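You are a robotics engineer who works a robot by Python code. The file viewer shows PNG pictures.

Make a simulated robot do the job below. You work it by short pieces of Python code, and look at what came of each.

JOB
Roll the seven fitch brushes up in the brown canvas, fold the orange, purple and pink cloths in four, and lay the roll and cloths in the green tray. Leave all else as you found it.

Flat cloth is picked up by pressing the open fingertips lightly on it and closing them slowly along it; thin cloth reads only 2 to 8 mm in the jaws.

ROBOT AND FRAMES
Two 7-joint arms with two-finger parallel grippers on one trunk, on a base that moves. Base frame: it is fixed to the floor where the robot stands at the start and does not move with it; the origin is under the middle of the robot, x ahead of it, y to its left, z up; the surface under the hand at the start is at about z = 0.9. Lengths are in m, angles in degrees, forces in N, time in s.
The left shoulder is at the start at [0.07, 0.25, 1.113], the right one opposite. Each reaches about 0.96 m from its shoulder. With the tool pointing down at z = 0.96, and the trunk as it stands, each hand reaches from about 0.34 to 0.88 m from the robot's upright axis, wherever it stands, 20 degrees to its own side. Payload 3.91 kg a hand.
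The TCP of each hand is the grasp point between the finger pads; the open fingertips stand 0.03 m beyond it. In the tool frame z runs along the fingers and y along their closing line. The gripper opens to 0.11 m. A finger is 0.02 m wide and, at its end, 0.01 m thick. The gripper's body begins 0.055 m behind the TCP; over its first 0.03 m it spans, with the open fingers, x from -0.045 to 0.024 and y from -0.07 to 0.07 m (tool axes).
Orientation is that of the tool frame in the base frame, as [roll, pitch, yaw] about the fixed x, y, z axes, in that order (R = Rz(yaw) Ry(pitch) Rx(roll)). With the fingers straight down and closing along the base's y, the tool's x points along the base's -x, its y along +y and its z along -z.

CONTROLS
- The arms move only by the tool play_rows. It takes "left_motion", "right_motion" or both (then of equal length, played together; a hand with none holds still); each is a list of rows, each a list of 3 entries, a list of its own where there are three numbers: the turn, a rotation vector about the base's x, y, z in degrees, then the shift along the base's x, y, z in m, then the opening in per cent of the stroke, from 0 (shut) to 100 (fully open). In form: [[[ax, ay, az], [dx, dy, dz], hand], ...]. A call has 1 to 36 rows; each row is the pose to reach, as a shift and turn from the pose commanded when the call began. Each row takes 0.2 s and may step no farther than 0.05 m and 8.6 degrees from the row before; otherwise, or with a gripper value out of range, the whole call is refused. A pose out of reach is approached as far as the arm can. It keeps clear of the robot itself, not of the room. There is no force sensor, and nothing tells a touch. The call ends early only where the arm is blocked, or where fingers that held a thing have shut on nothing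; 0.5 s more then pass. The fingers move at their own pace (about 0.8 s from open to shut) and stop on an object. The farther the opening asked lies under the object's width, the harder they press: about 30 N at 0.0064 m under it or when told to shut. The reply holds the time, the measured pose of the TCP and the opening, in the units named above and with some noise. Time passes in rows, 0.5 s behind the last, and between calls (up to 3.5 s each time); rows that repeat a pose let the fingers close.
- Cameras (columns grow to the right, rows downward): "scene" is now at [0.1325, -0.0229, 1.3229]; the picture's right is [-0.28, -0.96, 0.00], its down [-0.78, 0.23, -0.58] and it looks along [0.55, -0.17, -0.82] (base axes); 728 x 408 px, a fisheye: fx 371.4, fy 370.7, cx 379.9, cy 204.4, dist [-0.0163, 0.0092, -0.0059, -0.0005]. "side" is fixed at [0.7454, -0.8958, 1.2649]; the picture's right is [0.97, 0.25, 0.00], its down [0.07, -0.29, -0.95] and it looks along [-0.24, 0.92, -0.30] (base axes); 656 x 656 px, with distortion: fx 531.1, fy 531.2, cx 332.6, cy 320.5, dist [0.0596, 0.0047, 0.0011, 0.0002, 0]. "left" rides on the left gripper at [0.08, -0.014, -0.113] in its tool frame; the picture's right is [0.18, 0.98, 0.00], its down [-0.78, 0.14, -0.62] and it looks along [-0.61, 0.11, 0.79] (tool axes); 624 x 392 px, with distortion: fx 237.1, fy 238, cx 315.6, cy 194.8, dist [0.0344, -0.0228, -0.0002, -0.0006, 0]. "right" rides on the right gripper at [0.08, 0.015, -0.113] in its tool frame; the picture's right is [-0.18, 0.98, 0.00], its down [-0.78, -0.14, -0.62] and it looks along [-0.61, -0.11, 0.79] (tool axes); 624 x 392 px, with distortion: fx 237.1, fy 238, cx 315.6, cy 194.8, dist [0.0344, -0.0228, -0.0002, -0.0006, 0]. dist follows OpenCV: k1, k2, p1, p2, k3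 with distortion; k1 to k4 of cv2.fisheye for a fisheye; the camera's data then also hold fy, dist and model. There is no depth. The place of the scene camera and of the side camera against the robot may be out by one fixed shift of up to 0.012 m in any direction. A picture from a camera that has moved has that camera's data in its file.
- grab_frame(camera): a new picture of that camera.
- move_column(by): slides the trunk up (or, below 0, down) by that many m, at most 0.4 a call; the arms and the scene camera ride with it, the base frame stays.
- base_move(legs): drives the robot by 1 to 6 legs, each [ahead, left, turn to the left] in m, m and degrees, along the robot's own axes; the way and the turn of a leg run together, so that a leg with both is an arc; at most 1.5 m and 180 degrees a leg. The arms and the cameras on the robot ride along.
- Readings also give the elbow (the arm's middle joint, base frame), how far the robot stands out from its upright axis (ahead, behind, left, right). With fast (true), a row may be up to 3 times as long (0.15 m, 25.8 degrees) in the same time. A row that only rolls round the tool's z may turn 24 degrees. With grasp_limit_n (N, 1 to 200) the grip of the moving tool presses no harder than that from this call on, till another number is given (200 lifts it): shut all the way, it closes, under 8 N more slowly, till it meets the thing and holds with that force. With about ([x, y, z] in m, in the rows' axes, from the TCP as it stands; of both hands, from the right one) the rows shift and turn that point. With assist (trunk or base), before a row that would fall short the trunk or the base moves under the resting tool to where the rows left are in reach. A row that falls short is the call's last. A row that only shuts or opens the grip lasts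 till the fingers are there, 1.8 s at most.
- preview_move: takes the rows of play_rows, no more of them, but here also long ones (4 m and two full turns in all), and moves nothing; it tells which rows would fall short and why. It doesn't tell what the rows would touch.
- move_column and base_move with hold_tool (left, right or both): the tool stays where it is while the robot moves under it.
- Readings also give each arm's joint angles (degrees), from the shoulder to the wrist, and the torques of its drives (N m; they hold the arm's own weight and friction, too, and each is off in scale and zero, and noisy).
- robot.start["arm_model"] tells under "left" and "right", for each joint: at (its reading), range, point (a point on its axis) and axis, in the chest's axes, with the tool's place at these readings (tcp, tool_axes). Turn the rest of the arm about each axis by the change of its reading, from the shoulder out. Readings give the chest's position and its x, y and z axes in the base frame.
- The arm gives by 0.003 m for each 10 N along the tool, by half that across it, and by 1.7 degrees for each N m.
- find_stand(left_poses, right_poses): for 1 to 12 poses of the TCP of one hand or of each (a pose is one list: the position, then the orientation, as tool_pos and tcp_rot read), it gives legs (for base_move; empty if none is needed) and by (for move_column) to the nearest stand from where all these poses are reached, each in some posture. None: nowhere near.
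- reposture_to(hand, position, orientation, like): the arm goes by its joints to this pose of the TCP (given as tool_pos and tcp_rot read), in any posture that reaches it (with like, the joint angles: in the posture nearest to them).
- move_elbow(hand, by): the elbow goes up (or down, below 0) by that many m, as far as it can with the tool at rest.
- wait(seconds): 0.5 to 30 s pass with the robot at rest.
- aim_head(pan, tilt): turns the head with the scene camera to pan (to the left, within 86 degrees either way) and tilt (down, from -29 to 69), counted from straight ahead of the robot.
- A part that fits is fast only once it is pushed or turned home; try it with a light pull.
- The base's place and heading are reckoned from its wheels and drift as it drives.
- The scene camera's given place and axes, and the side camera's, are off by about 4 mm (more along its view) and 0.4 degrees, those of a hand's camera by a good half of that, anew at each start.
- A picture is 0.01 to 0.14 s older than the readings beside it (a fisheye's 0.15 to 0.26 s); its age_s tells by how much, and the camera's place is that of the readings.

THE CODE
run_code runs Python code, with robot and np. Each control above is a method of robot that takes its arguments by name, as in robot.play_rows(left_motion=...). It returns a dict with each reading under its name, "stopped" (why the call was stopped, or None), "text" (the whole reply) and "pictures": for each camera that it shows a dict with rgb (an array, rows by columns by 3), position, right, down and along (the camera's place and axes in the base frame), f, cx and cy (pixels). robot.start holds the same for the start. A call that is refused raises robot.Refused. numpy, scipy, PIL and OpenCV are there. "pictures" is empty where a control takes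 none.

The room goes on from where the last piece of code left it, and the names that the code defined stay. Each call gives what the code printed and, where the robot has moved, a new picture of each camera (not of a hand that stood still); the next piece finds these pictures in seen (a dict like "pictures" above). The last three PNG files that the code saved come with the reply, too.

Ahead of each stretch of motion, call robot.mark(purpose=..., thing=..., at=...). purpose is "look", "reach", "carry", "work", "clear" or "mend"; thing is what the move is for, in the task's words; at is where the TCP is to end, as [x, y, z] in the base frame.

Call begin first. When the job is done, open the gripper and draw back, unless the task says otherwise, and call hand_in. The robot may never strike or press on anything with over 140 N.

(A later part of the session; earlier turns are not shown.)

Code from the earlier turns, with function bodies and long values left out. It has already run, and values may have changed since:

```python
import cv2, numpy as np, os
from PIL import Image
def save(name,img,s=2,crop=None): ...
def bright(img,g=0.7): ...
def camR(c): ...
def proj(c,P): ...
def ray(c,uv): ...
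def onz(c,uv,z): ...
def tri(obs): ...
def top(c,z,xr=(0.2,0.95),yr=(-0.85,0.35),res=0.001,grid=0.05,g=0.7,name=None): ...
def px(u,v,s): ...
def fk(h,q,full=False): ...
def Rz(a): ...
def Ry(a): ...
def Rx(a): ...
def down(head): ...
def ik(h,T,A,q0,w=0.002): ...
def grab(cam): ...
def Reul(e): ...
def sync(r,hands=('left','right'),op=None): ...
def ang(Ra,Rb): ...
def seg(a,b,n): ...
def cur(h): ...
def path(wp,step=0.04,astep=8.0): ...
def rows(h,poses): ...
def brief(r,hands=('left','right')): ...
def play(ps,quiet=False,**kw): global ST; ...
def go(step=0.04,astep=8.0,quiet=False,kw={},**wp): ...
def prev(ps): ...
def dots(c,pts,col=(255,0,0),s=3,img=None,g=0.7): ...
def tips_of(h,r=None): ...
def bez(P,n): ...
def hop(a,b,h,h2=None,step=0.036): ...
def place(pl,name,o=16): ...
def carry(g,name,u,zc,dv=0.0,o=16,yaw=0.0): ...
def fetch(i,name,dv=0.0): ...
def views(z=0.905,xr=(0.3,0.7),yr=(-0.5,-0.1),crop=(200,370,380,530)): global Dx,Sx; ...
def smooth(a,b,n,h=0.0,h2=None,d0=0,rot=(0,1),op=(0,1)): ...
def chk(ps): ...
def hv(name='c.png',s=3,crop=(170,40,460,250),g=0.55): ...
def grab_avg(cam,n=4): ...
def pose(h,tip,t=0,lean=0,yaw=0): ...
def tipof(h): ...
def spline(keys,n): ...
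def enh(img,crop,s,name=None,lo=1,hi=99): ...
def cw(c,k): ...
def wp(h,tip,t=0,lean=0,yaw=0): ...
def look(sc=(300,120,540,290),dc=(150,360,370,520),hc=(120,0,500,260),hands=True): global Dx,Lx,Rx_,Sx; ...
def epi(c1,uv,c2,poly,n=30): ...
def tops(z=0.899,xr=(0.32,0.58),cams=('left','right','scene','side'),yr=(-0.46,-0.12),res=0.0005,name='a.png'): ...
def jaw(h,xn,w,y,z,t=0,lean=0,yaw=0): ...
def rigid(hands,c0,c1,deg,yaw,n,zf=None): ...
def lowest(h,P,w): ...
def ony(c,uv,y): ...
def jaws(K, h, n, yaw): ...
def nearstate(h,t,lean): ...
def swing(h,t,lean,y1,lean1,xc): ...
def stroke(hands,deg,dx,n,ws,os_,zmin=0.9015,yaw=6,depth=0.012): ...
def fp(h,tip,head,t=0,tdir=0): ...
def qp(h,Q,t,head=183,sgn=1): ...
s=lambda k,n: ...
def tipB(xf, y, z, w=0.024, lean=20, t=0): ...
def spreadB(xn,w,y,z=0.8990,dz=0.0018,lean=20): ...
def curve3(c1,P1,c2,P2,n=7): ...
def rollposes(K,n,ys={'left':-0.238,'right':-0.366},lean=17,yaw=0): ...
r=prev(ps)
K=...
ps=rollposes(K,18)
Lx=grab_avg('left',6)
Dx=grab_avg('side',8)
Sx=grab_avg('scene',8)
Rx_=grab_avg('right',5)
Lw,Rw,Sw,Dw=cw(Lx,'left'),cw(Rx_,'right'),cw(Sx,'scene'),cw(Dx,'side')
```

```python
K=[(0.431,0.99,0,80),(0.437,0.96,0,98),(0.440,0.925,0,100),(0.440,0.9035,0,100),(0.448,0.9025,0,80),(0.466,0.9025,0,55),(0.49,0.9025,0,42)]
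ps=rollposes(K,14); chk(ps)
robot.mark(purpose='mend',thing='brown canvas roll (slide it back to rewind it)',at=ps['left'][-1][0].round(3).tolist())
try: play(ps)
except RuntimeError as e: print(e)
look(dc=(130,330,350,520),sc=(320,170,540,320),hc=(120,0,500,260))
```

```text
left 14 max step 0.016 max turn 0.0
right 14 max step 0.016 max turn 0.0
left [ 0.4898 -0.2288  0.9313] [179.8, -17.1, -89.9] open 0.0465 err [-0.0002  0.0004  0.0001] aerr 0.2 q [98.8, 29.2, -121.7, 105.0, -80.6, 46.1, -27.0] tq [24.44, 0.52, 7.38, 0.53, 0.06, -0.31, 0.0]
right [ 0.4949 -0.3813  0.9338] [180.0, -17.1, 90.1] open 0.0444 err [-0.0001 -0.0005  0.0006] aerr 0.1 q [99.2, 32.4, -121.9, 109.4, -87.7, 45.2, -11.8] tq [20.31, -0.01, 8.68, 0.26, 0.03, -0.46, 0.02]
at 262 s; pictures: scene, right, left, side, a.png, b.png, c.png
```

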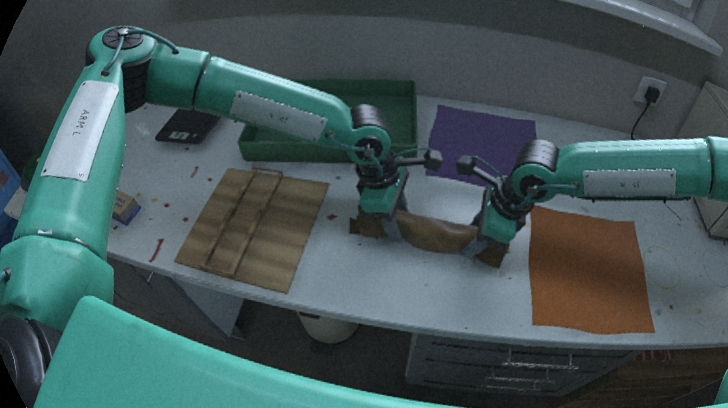

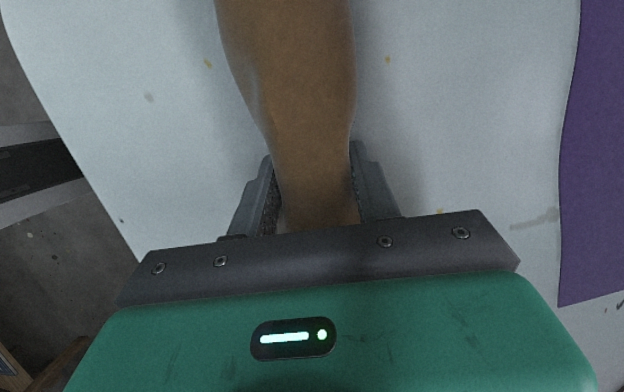

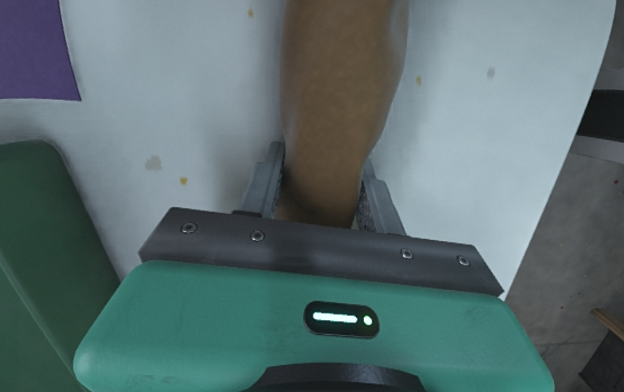

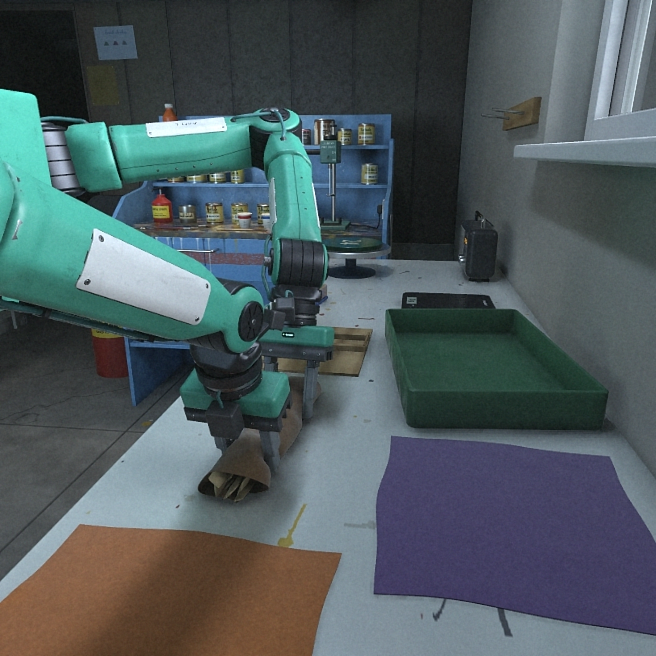

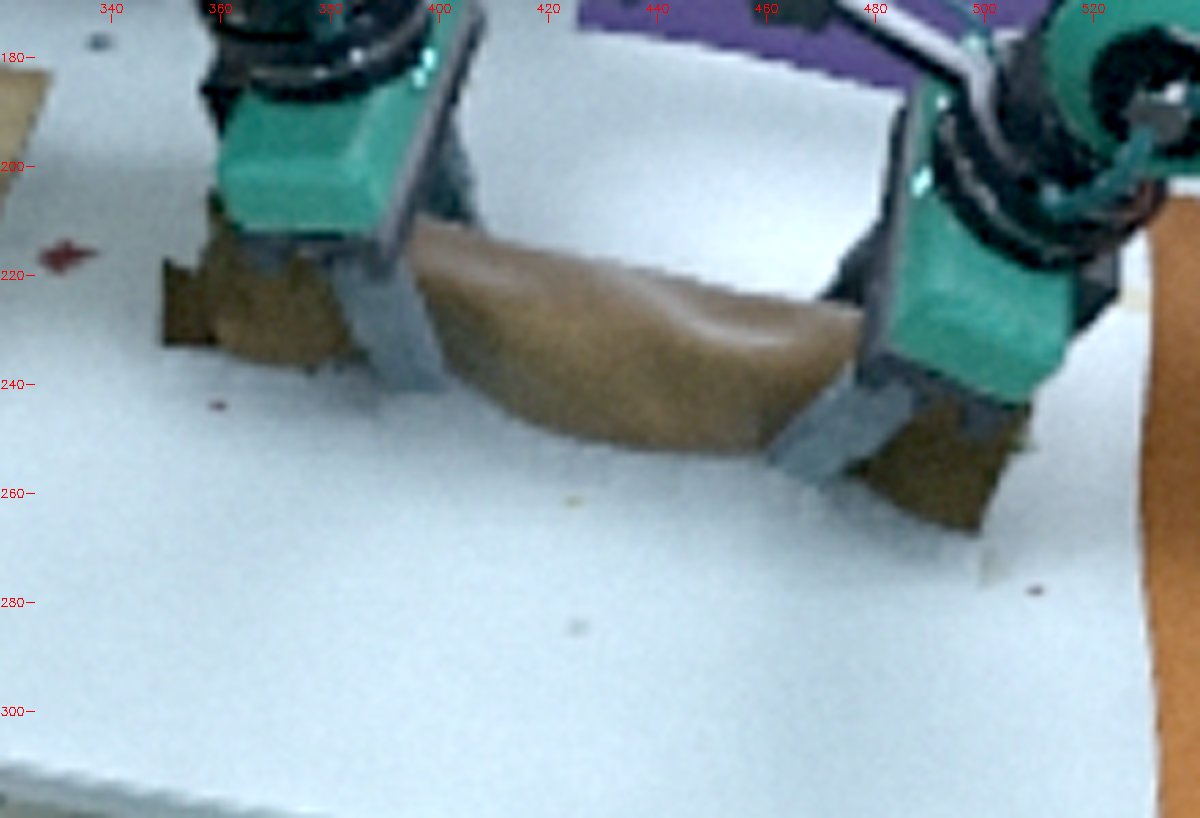

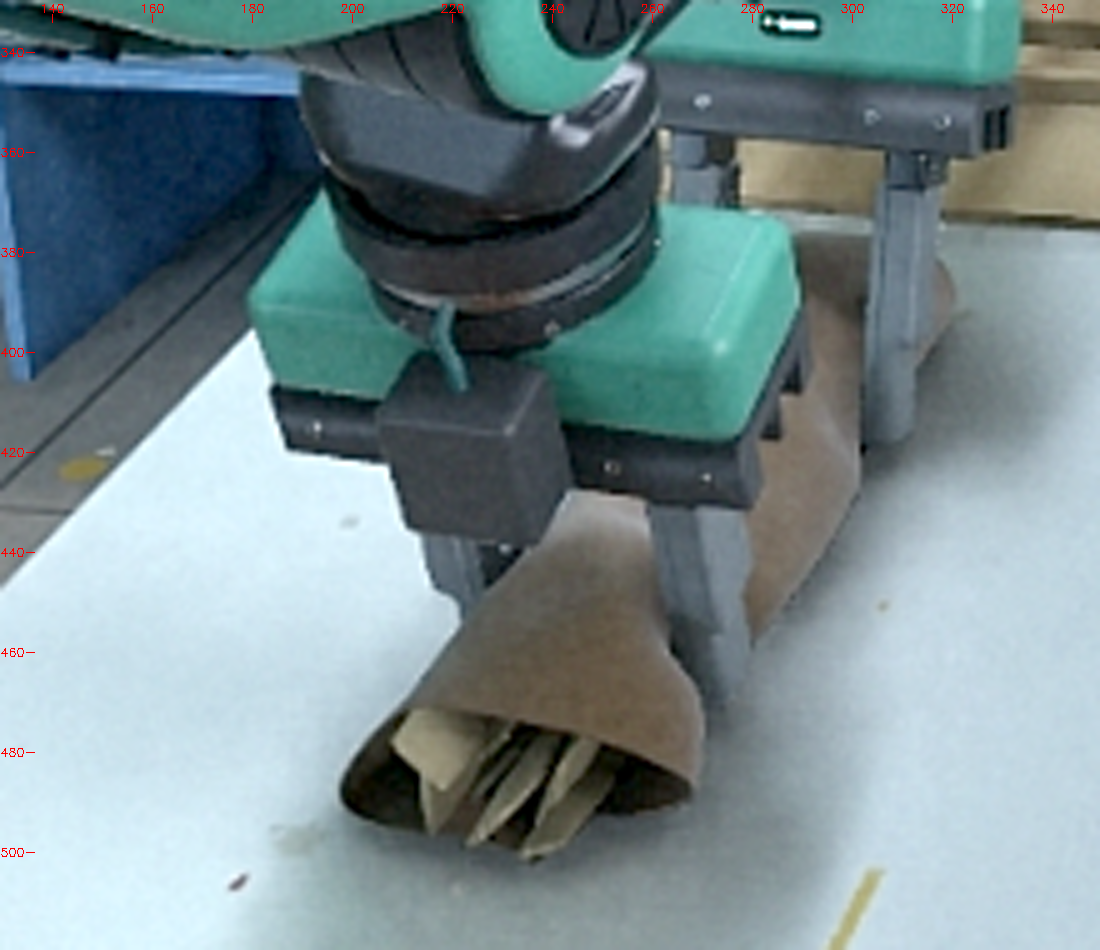

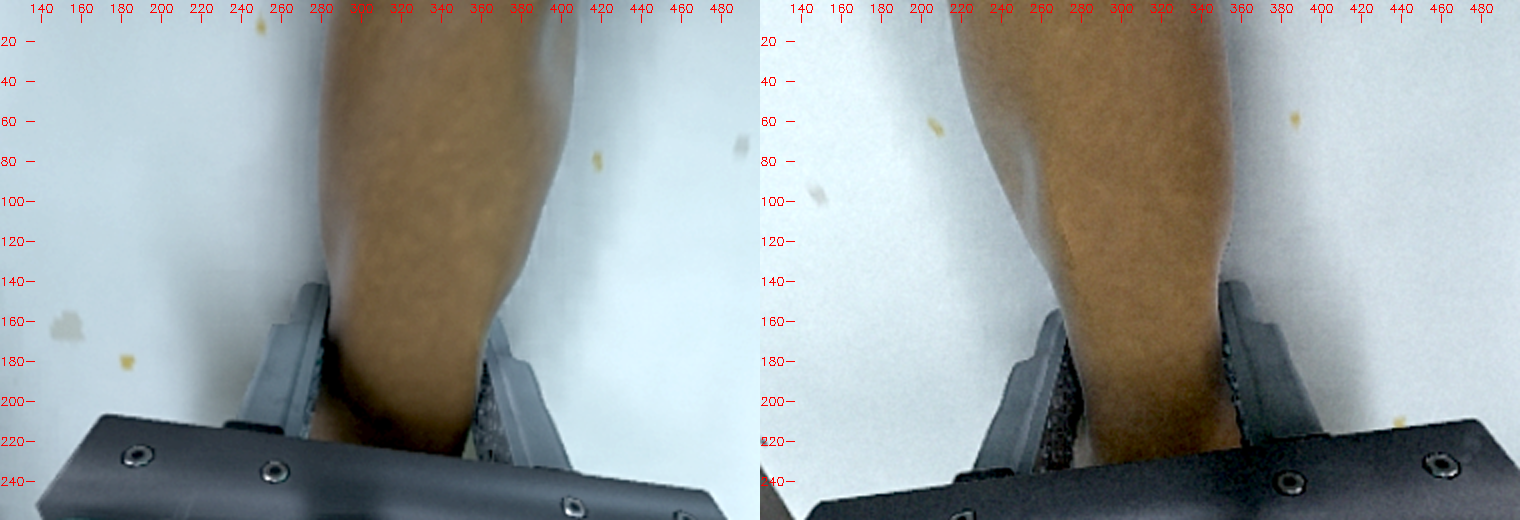

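```python
K=[(0.49,0.9025,0,42),(0.52,0.9025,0,42),(0.555,0.9025,0,42),(0.578,0.9025,0,42),(0.578,0.903,0,66),(0.576,0.912,0,88),(0.574,0.940,-6,80),(0.572,0.950,-15,55)]
ps=rollposes(K,16); chk(ps)
robot.mark(purpose='mend',thing='brown canvas roll (slide it back to rewind it)',at=ps['left'][-1][0].round(3).tolist())
try: play(ps)
except RuntimeError as e: print(e)
look(dc=(220,340,420,520),sc=(320,130,540,290),hc=(120,0,500,260))
tops(z=0.91,xr=(0.48,0.66),yr=(-0.46,-0.12),name='a.png')
```

```text
left 16 max step 0.016 max turn 4.3
right 16 max step 0.016 max turn 4.3
left [ 0.58   -0.2296  0.9771] [164.3, -16.3, -85.4] open 0.0609 err [ 0.0006 -0.0004 -0.0006] aerr 0.1 q [94.9, 22.1, -111.7, 78.1, -57.5, 69.9, -47.2] tq [28.34, 0.32, 7.66, -0.78, 0.36, 0.02, 0.01]
right [ 0.5847 -0.3813  0.9794] [-164.1, -16.4, 85.5] open 0.0602 err [ 0.0003 -0.0005 -0.0003] aerr 0.3 q [95.4, 28.6, -111.4, 84.6, -59.9, 65.9, -37.0] tq [23.78, 0.2, 9.94, -0.62, 0.51, -0.27, 0.03]
at 271 s; pictures: scene, right, left, side, b.png, c.png, a.png
```

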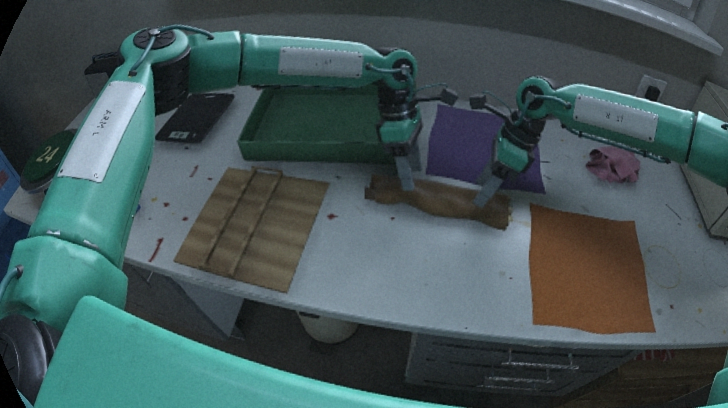

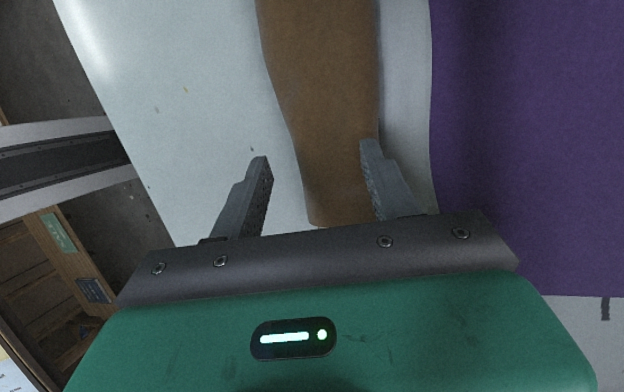

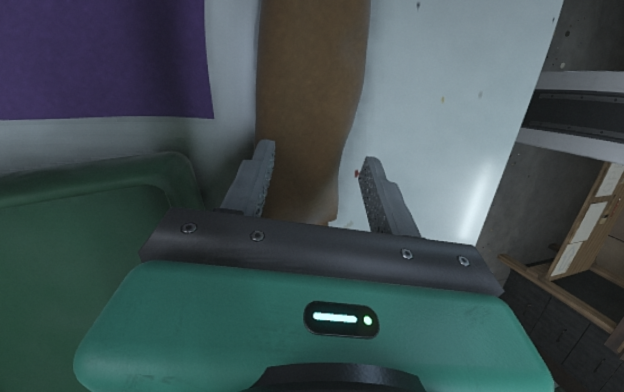

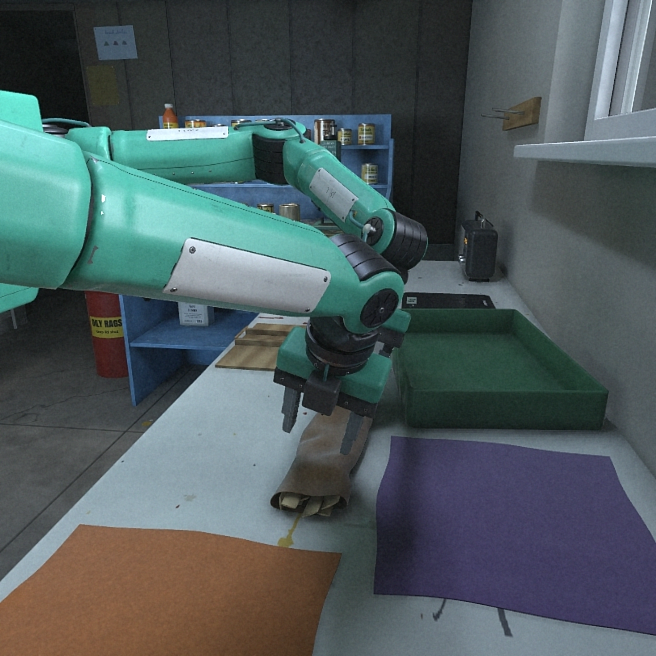

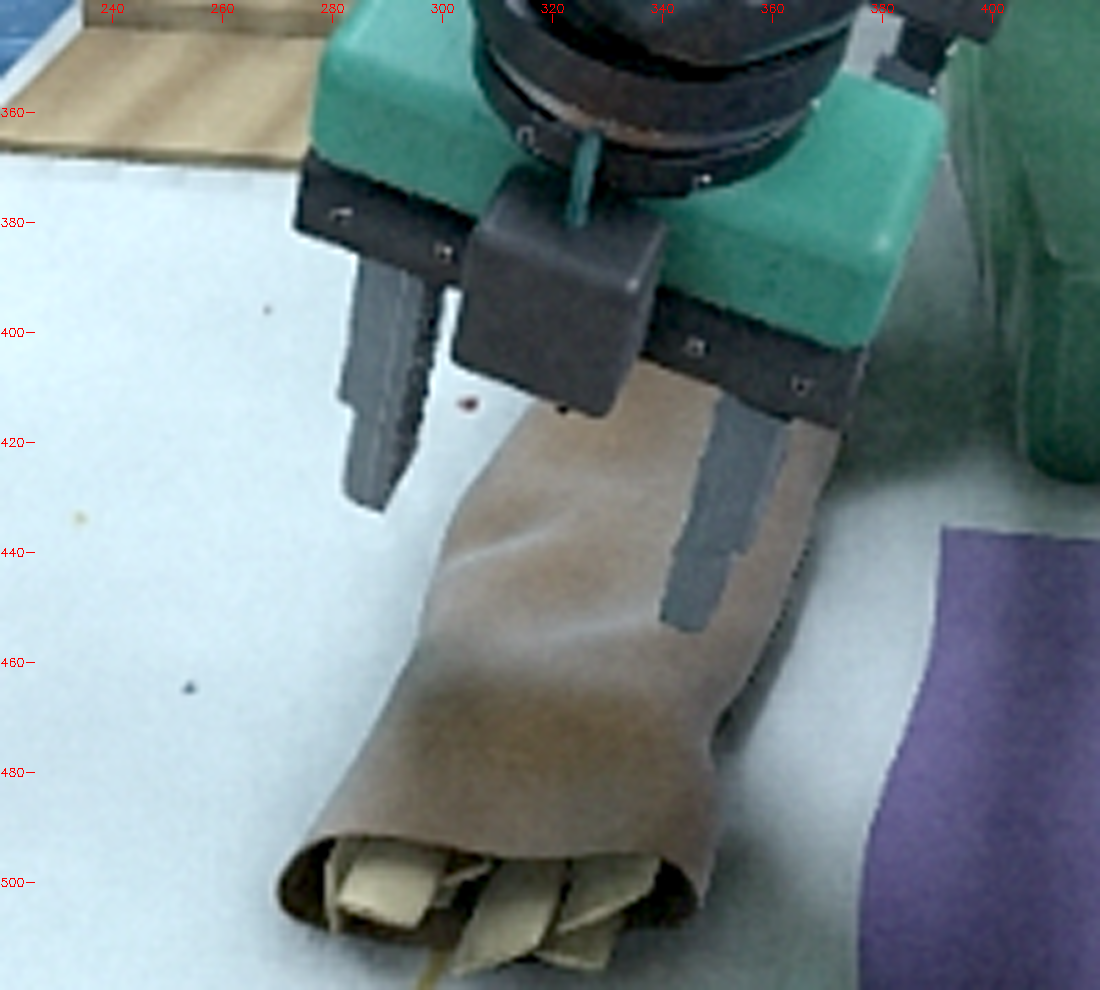

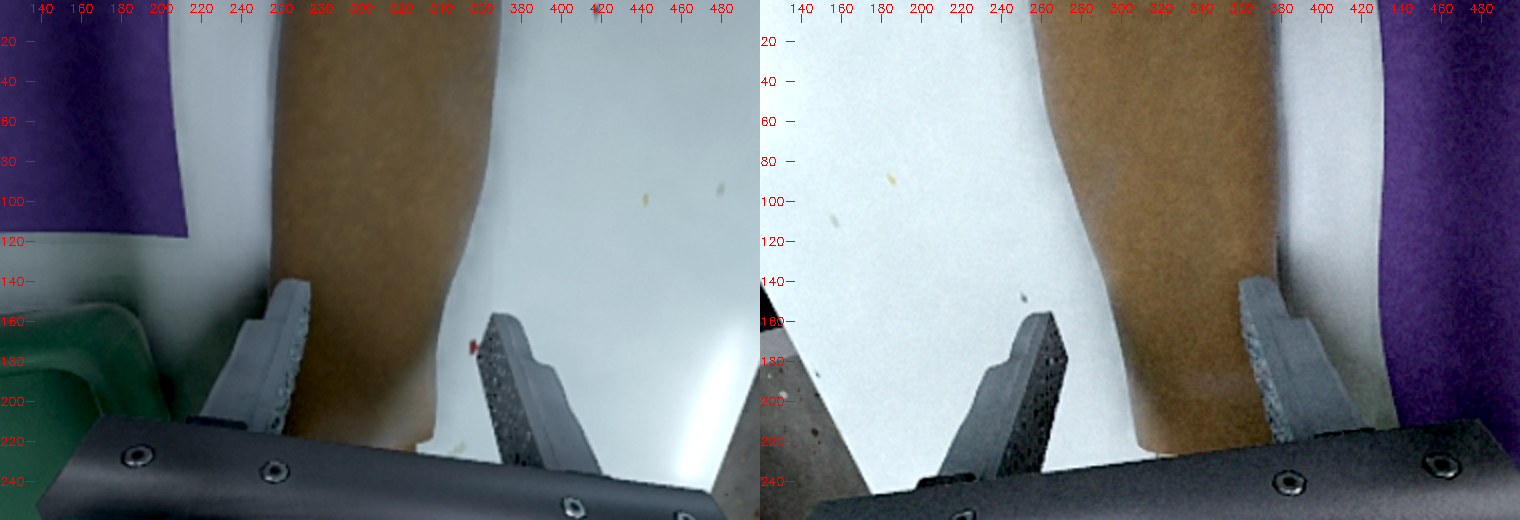

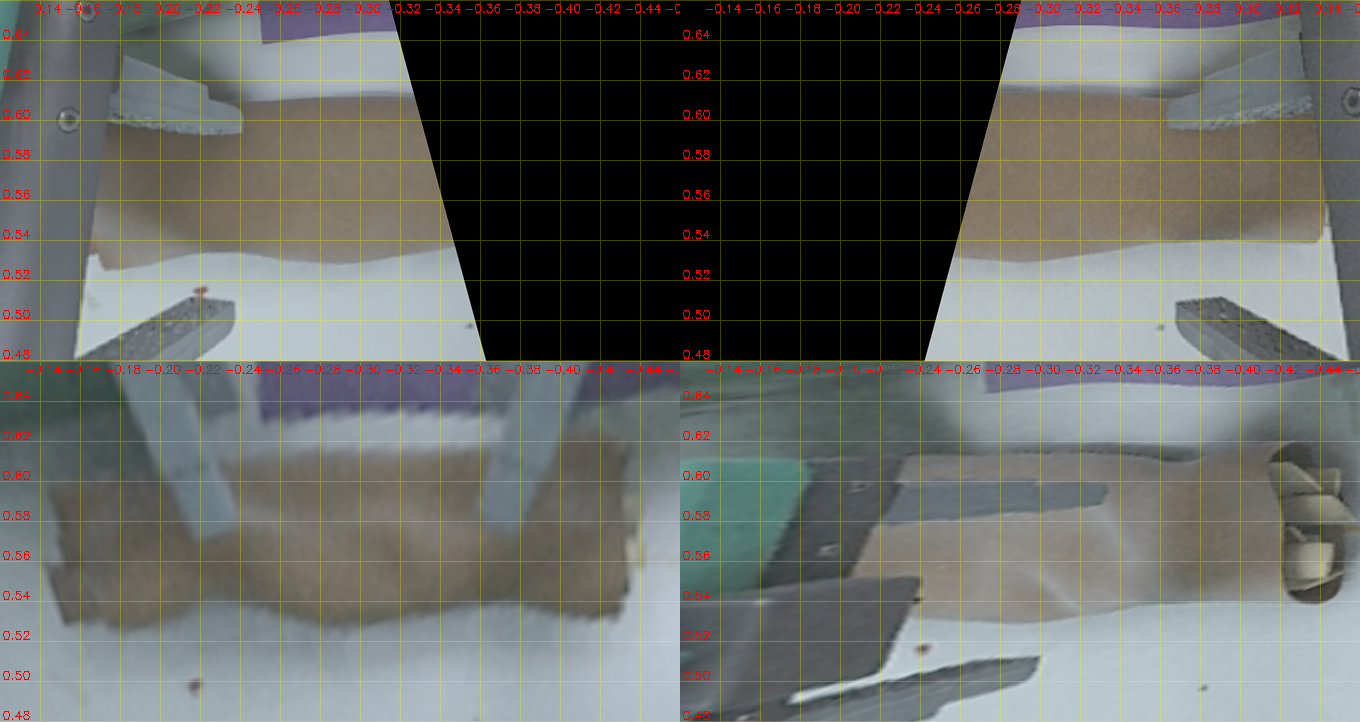

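```python
import inspect
look()
```

```text
at 271 s; pictures: a.png, b.png, c.png
```

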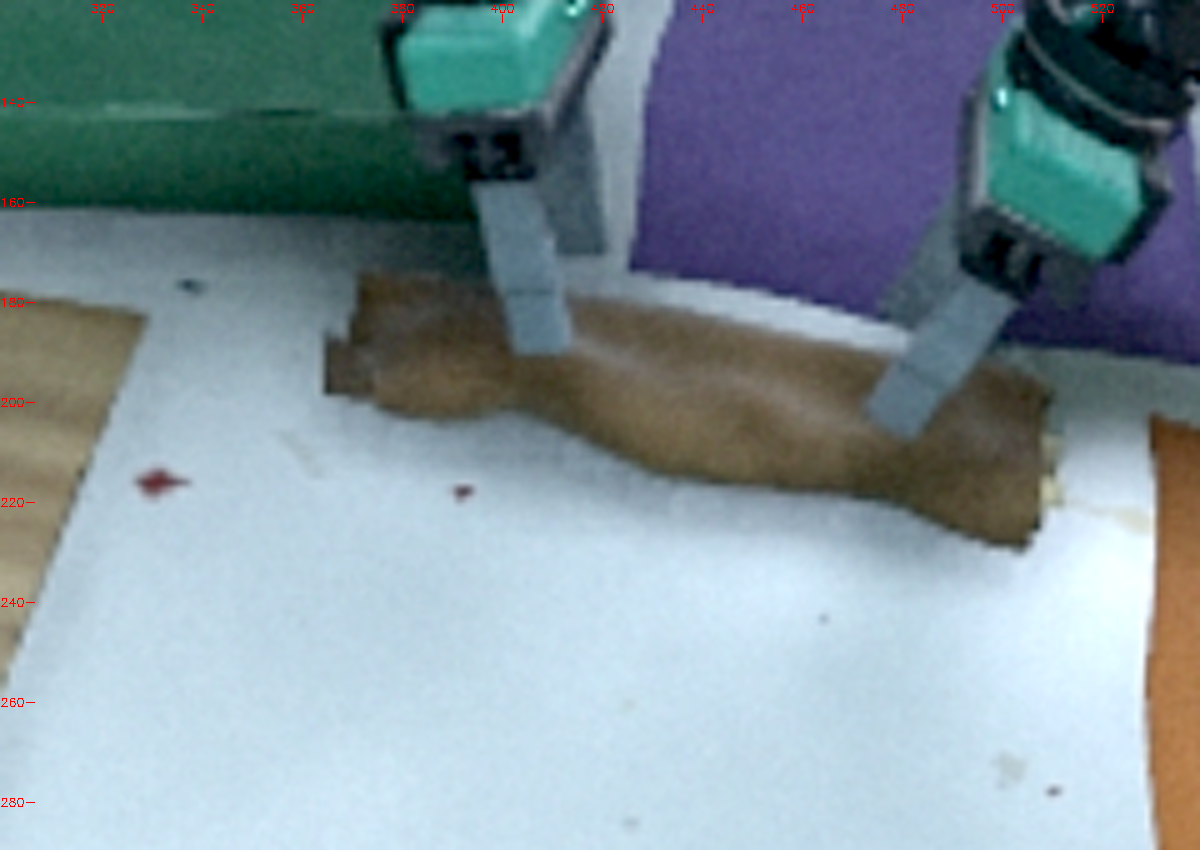

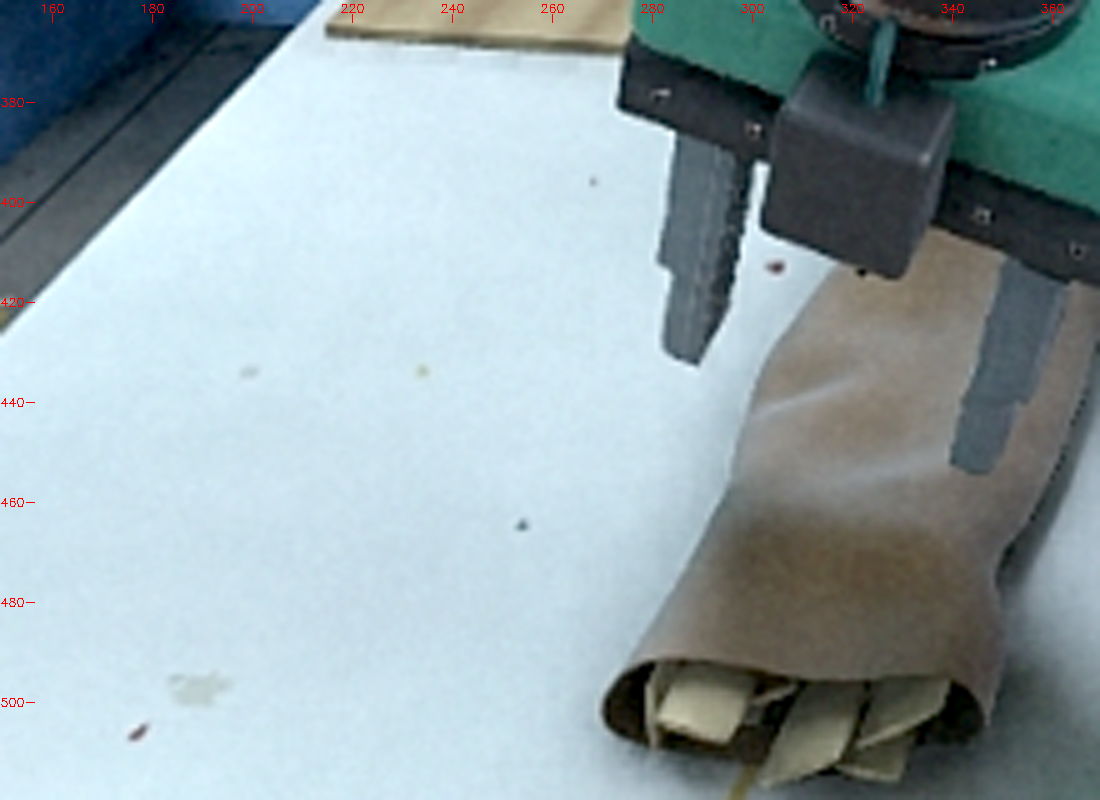

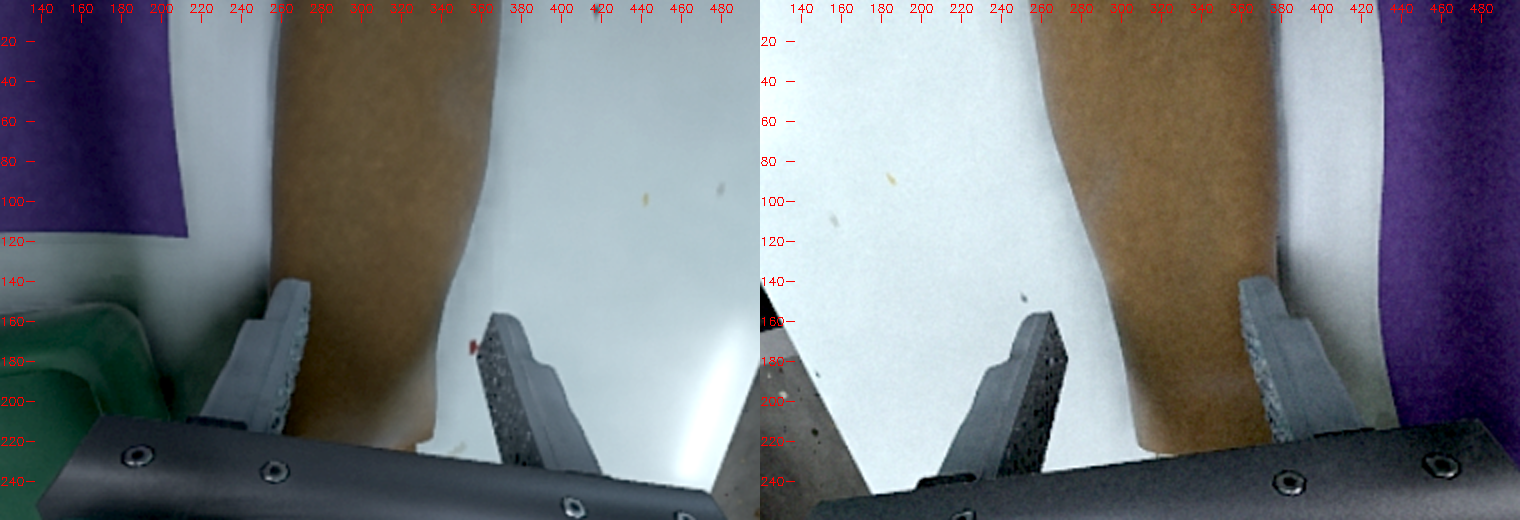

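```python
import linecache
np.set_printoptions(precision=4,suppress=True,linewidth=160)
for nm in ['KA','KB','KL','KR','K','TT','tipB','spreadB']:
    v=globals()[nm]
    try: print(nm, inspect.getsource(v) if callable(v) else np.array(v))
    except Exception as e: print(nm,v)
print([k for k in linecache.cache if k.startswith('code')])
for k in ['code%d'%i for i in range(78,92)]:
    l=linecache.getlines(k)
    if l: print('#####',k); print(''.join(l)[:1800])
```

```text
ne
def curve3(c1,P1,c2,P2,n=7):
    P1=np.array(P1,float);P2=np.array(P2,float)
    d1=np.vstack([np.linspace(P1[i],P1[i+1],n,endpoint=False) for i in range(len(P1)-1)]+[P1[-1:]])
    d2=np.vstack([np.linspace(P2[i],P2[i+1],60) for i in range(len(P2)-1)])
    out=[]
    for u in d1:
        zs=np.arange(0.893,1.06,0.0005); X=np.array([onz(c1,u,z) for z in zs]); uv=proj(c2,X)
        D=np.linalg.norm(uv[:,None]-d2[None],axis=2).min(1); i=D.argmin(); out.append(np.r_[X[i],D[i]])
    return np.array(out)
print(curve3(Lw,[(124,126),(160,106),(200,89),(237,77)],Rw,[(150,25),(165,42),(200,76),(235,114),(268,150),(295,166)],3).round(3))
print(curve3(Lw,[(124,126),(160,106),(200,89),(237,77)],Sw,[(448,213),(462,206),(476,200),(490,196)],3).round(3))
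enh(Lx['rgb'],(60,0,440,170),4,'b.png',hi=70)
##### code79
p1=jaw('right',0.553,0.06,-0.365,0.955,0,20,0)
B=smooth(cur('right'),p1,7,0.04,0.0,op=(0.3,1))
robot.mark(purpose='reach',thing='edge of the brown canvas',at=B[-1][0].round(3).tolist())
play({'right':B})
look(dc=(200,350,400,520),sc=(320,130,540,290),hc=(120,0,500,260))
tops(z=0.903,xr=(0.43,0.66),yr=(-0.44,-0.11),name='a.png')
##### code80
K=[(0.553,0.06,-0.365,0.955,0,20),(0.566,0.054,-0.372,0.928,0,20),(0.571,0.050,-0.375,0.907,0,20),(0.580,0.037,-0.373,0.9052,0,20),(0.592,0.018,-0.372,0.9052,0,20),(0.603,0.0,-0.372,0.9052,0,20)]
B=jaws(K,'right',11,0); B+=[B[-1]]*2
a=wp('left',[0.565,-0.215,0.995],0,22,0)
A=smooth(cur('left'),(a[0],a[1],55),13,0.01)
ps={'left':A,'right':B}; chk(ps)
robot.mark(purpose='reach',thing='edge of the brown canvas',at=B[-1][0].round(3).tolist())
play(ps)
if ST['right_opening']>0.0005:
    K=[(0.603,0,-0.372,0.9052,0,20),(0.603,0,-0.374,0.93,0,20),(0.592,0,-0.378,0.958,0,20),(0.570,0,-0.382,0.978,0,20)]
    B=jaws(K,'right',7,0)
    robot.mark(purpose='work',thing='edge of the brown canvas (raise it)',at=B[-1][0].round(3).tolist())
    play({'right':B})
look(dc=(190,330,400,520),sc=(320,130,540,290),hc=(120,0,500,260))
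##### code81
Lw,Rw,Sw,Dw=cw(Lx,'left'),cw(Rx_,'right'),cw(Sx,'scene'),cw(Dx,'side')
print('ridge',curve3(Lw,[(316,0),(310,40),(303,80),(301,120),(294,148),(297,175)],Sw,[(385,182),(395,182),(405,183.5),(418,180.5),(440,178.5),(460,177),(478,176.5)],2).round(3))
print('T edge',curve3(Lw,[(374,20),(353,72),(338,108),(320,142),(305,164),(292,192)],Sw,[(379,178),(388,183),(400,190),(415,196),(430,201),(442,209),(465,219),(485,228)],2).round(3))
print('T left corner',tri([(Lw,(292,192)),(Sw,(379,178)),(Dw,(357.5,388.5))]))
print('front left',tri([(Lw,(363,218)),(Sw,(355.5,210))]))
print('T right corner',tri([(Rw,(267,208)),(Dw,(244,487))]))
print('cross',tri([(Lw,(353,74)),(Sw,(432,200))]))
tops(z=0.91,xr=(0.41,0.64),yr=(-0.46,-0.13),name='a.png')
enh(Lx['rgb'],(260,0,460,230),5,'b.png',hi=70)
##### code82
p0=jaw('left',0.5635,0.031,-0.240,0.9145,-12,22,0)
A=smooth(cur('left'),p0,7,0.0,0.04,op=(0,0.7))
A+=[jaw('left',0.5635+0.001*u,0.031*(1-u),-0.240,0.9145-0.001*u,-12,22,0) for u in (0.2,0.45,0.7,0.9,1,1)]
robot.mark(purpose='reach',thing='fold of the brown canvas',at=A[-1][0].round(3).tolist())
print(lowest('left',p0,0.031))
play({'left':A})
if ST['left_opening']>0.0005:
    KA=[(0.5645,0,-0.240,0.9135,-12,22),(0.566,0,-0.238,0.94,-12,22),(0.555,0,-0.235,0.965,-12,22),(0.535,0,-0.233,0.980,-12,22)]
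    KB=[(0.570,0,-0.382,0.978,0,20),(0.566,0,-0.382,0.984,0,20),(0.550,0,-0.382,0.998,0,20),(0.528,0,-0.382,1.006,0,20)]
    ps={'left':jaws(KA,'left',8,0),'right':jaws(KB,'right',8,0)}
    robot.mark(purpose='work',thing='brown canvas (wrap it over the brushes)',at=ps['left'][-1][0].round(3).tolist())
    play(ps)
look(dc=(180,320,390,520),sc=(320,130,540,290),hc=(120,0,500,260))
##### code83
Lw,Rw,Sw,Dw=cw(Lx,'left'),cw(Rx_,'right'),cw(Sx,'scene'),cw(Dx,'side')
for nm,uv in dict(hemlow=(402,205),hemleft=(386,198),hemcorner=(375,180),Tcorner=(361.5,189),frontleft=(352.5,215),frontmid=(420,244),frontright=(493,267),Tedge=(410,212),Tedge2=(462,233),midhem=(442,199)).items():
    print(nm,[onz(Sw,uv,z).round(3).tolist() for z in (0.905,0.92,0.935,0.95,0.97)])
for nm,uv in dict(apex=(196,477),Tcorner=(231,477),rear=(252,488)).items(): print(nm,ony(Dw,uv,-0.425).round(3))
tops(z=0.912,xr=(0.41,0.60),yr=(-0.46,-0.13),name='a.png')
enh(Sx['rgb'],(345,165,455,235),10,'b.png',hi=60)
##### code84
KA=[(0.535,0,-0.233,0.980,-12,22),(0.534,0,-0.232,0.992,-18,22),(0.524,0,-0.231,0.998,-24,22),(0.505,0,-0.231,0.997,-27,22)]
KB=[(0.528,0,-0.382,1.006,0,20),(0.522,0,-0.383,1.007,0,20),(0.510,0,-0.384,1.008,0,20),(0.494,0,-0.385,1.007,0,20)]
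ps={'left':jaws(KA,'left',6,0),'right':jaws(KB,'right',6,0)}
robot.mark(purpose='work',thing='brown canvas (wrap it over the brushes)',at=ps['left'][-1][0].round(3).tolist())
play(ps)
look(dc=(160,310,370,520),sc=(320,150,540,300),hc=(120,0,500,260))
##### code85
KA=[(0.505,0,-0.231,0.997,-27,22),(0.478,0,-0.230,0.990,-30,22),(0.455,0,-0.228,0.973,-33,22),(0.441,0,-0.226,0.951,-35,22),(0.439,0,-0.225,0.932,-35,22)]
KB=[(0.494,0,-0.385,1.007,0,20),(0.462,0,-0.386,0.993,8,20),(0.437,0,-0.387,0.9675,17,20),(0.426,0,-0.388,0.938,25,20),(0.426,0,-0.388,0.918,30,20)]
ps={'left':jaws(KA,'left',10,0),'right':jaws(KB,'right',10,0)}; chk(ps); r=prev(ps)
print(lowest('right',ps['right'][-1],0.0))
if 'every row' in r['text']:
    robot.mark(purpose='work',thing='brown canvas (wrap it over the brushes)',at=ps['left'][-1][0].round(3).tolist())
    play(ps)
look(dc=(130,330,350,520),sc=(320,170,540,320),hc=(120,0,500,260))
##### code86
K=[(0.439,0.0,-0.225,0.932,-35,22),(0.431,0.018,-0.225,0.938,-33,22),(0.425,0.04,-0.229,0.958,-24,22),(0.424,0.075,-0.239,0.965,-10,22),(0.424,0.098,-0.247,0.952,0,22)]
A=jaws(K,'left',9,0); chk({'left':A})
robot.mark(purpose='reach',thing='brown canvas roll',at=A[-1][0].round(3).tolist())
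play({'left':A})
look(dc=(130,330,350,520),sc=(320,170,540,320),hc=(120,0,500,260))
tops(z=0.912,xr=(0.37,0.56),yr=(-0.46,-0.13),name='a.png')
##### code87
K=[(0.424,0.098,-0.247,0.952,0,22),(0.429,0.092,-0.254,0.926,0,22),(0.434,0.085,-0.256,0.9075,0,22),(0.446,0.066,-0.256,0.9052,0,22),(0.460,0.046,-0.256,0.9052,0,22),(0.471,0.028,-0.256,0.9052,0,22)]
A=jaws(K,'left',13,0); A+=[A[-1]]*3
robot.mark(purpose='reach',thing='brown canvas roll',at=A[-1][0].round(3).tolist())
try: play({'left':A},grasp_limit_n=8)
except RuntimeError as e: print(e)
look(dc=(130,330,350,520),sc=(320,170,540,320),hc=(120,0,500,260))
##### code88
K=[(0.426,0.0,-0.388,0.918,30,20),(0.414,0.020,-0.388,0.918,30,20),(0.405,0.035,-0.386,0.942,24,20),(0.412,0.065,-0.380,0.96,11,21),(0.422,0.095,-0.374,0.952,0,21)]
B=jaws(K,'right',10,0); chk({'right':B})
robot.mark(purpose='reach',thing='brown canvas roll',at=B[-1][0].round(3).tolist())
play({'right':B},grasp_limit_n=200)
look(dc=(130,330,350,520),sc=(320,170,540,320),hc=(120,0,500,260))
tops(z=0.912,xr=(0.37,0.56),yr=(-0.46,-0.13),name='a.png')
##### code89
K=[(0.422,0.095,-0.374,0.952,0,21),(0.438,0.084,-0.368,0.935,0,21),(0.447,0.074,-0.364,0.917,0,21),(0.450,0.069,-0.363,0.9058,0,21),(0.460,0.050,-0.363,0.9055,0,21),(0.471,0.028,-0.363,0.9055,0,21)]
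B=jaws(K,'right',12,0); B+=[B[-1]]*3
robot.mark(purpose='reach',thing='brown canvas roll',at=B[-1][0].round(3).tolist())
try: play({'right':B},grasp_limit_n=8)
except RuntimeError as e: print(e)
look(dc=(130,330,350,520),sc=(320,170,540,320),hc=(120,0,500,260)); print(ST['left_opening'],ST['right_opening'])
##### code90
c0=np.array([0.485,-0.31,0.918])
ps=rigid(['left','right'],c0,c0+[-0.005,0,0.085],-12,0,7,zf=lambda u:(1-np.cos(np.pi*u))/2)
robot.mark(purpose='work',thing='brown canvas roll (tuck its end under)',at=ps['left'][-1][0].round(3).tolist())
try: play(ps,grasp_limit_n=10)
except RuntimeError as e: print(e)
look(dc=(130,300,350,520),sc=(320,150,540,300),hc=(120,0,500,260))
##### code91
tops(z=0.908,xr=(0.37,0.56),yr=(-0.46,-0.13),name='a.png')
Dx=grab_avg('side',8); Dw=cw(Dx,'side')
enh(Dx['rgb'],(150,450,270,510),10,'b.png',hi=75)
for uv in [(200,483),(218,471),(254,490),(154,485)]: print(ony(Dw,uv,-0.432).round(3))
at 271 s; pictures: none, as the robot has not moved
```

```python
def jawr(h,xr,w,y,z,t=0,lean=0,yaw=0):
    """rear finger's inner tip edge at (xr,y,z)"""
    _,R=pose(h,[0,0,0],t,lean,yaw); cdir=R[:,1]*np.sign(R[0,1])
    return wp(h,np.array([xr,y,z])-cdir*w/2,t,lean,yaw)+(w/0.11*100,)
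YS={'left':-0.238,'right':-0.366}
K=[(0.601,0.942),(0.601,0.926),(0.597,0.9155),(0.580,0.9145),(0.560,0.9145),(0.540,0.9145),(0.520,0.9145)]
ps={h:[jawr(h,k[0],0.0605,YS[h],k[1],-15,17) for k in spline(K,11)] for h in YS}
chk(ps); print(lowest('left',ps['left'][-1],0.06))
robot.mark(purpose='mend',thing='brown canvas roll (free its end to rewind it)',at=ps['left'][-1][0].round(3).tolist())
play(ps)
look(dc=(190,350,400,520),sc=(320,140,540,290),hc=(120,0,500,260))
```

```text
left 11 max step 0.011 max turn 0.0
right 11 max step 0.011 max turn 0.0
[0.9092, 0.9749]
left [ 0.4974 -0.2297  0.9505] [164.6, -16.4, -85.5] open 0.0609 err [-0.0008 -0.0005  0.0005] aerr 0.2 q [95.9, 27.7, -115.6, 95.2, -62.7, 60.8, -38.1] tq [23.86, -0.64, 7.02, 0.23, 0.51, 0.18, 0.08]
right [ 0.5035 -0.3806  0.9546] [-164.9, -16.7, 85.6] open 0.0602 err [0.0003 0.0002 0.0026] aerr 0.6 q [96.8, 32.2, -116.1, 100.3, -65.7, 56.4, -26.9] tq [18.68, -0.46, 6.4, 0.32, 0.57, 0.37, -0.05]
at 274 s; pictures: scene, right, left, side, a.png, b.png, c.png
```

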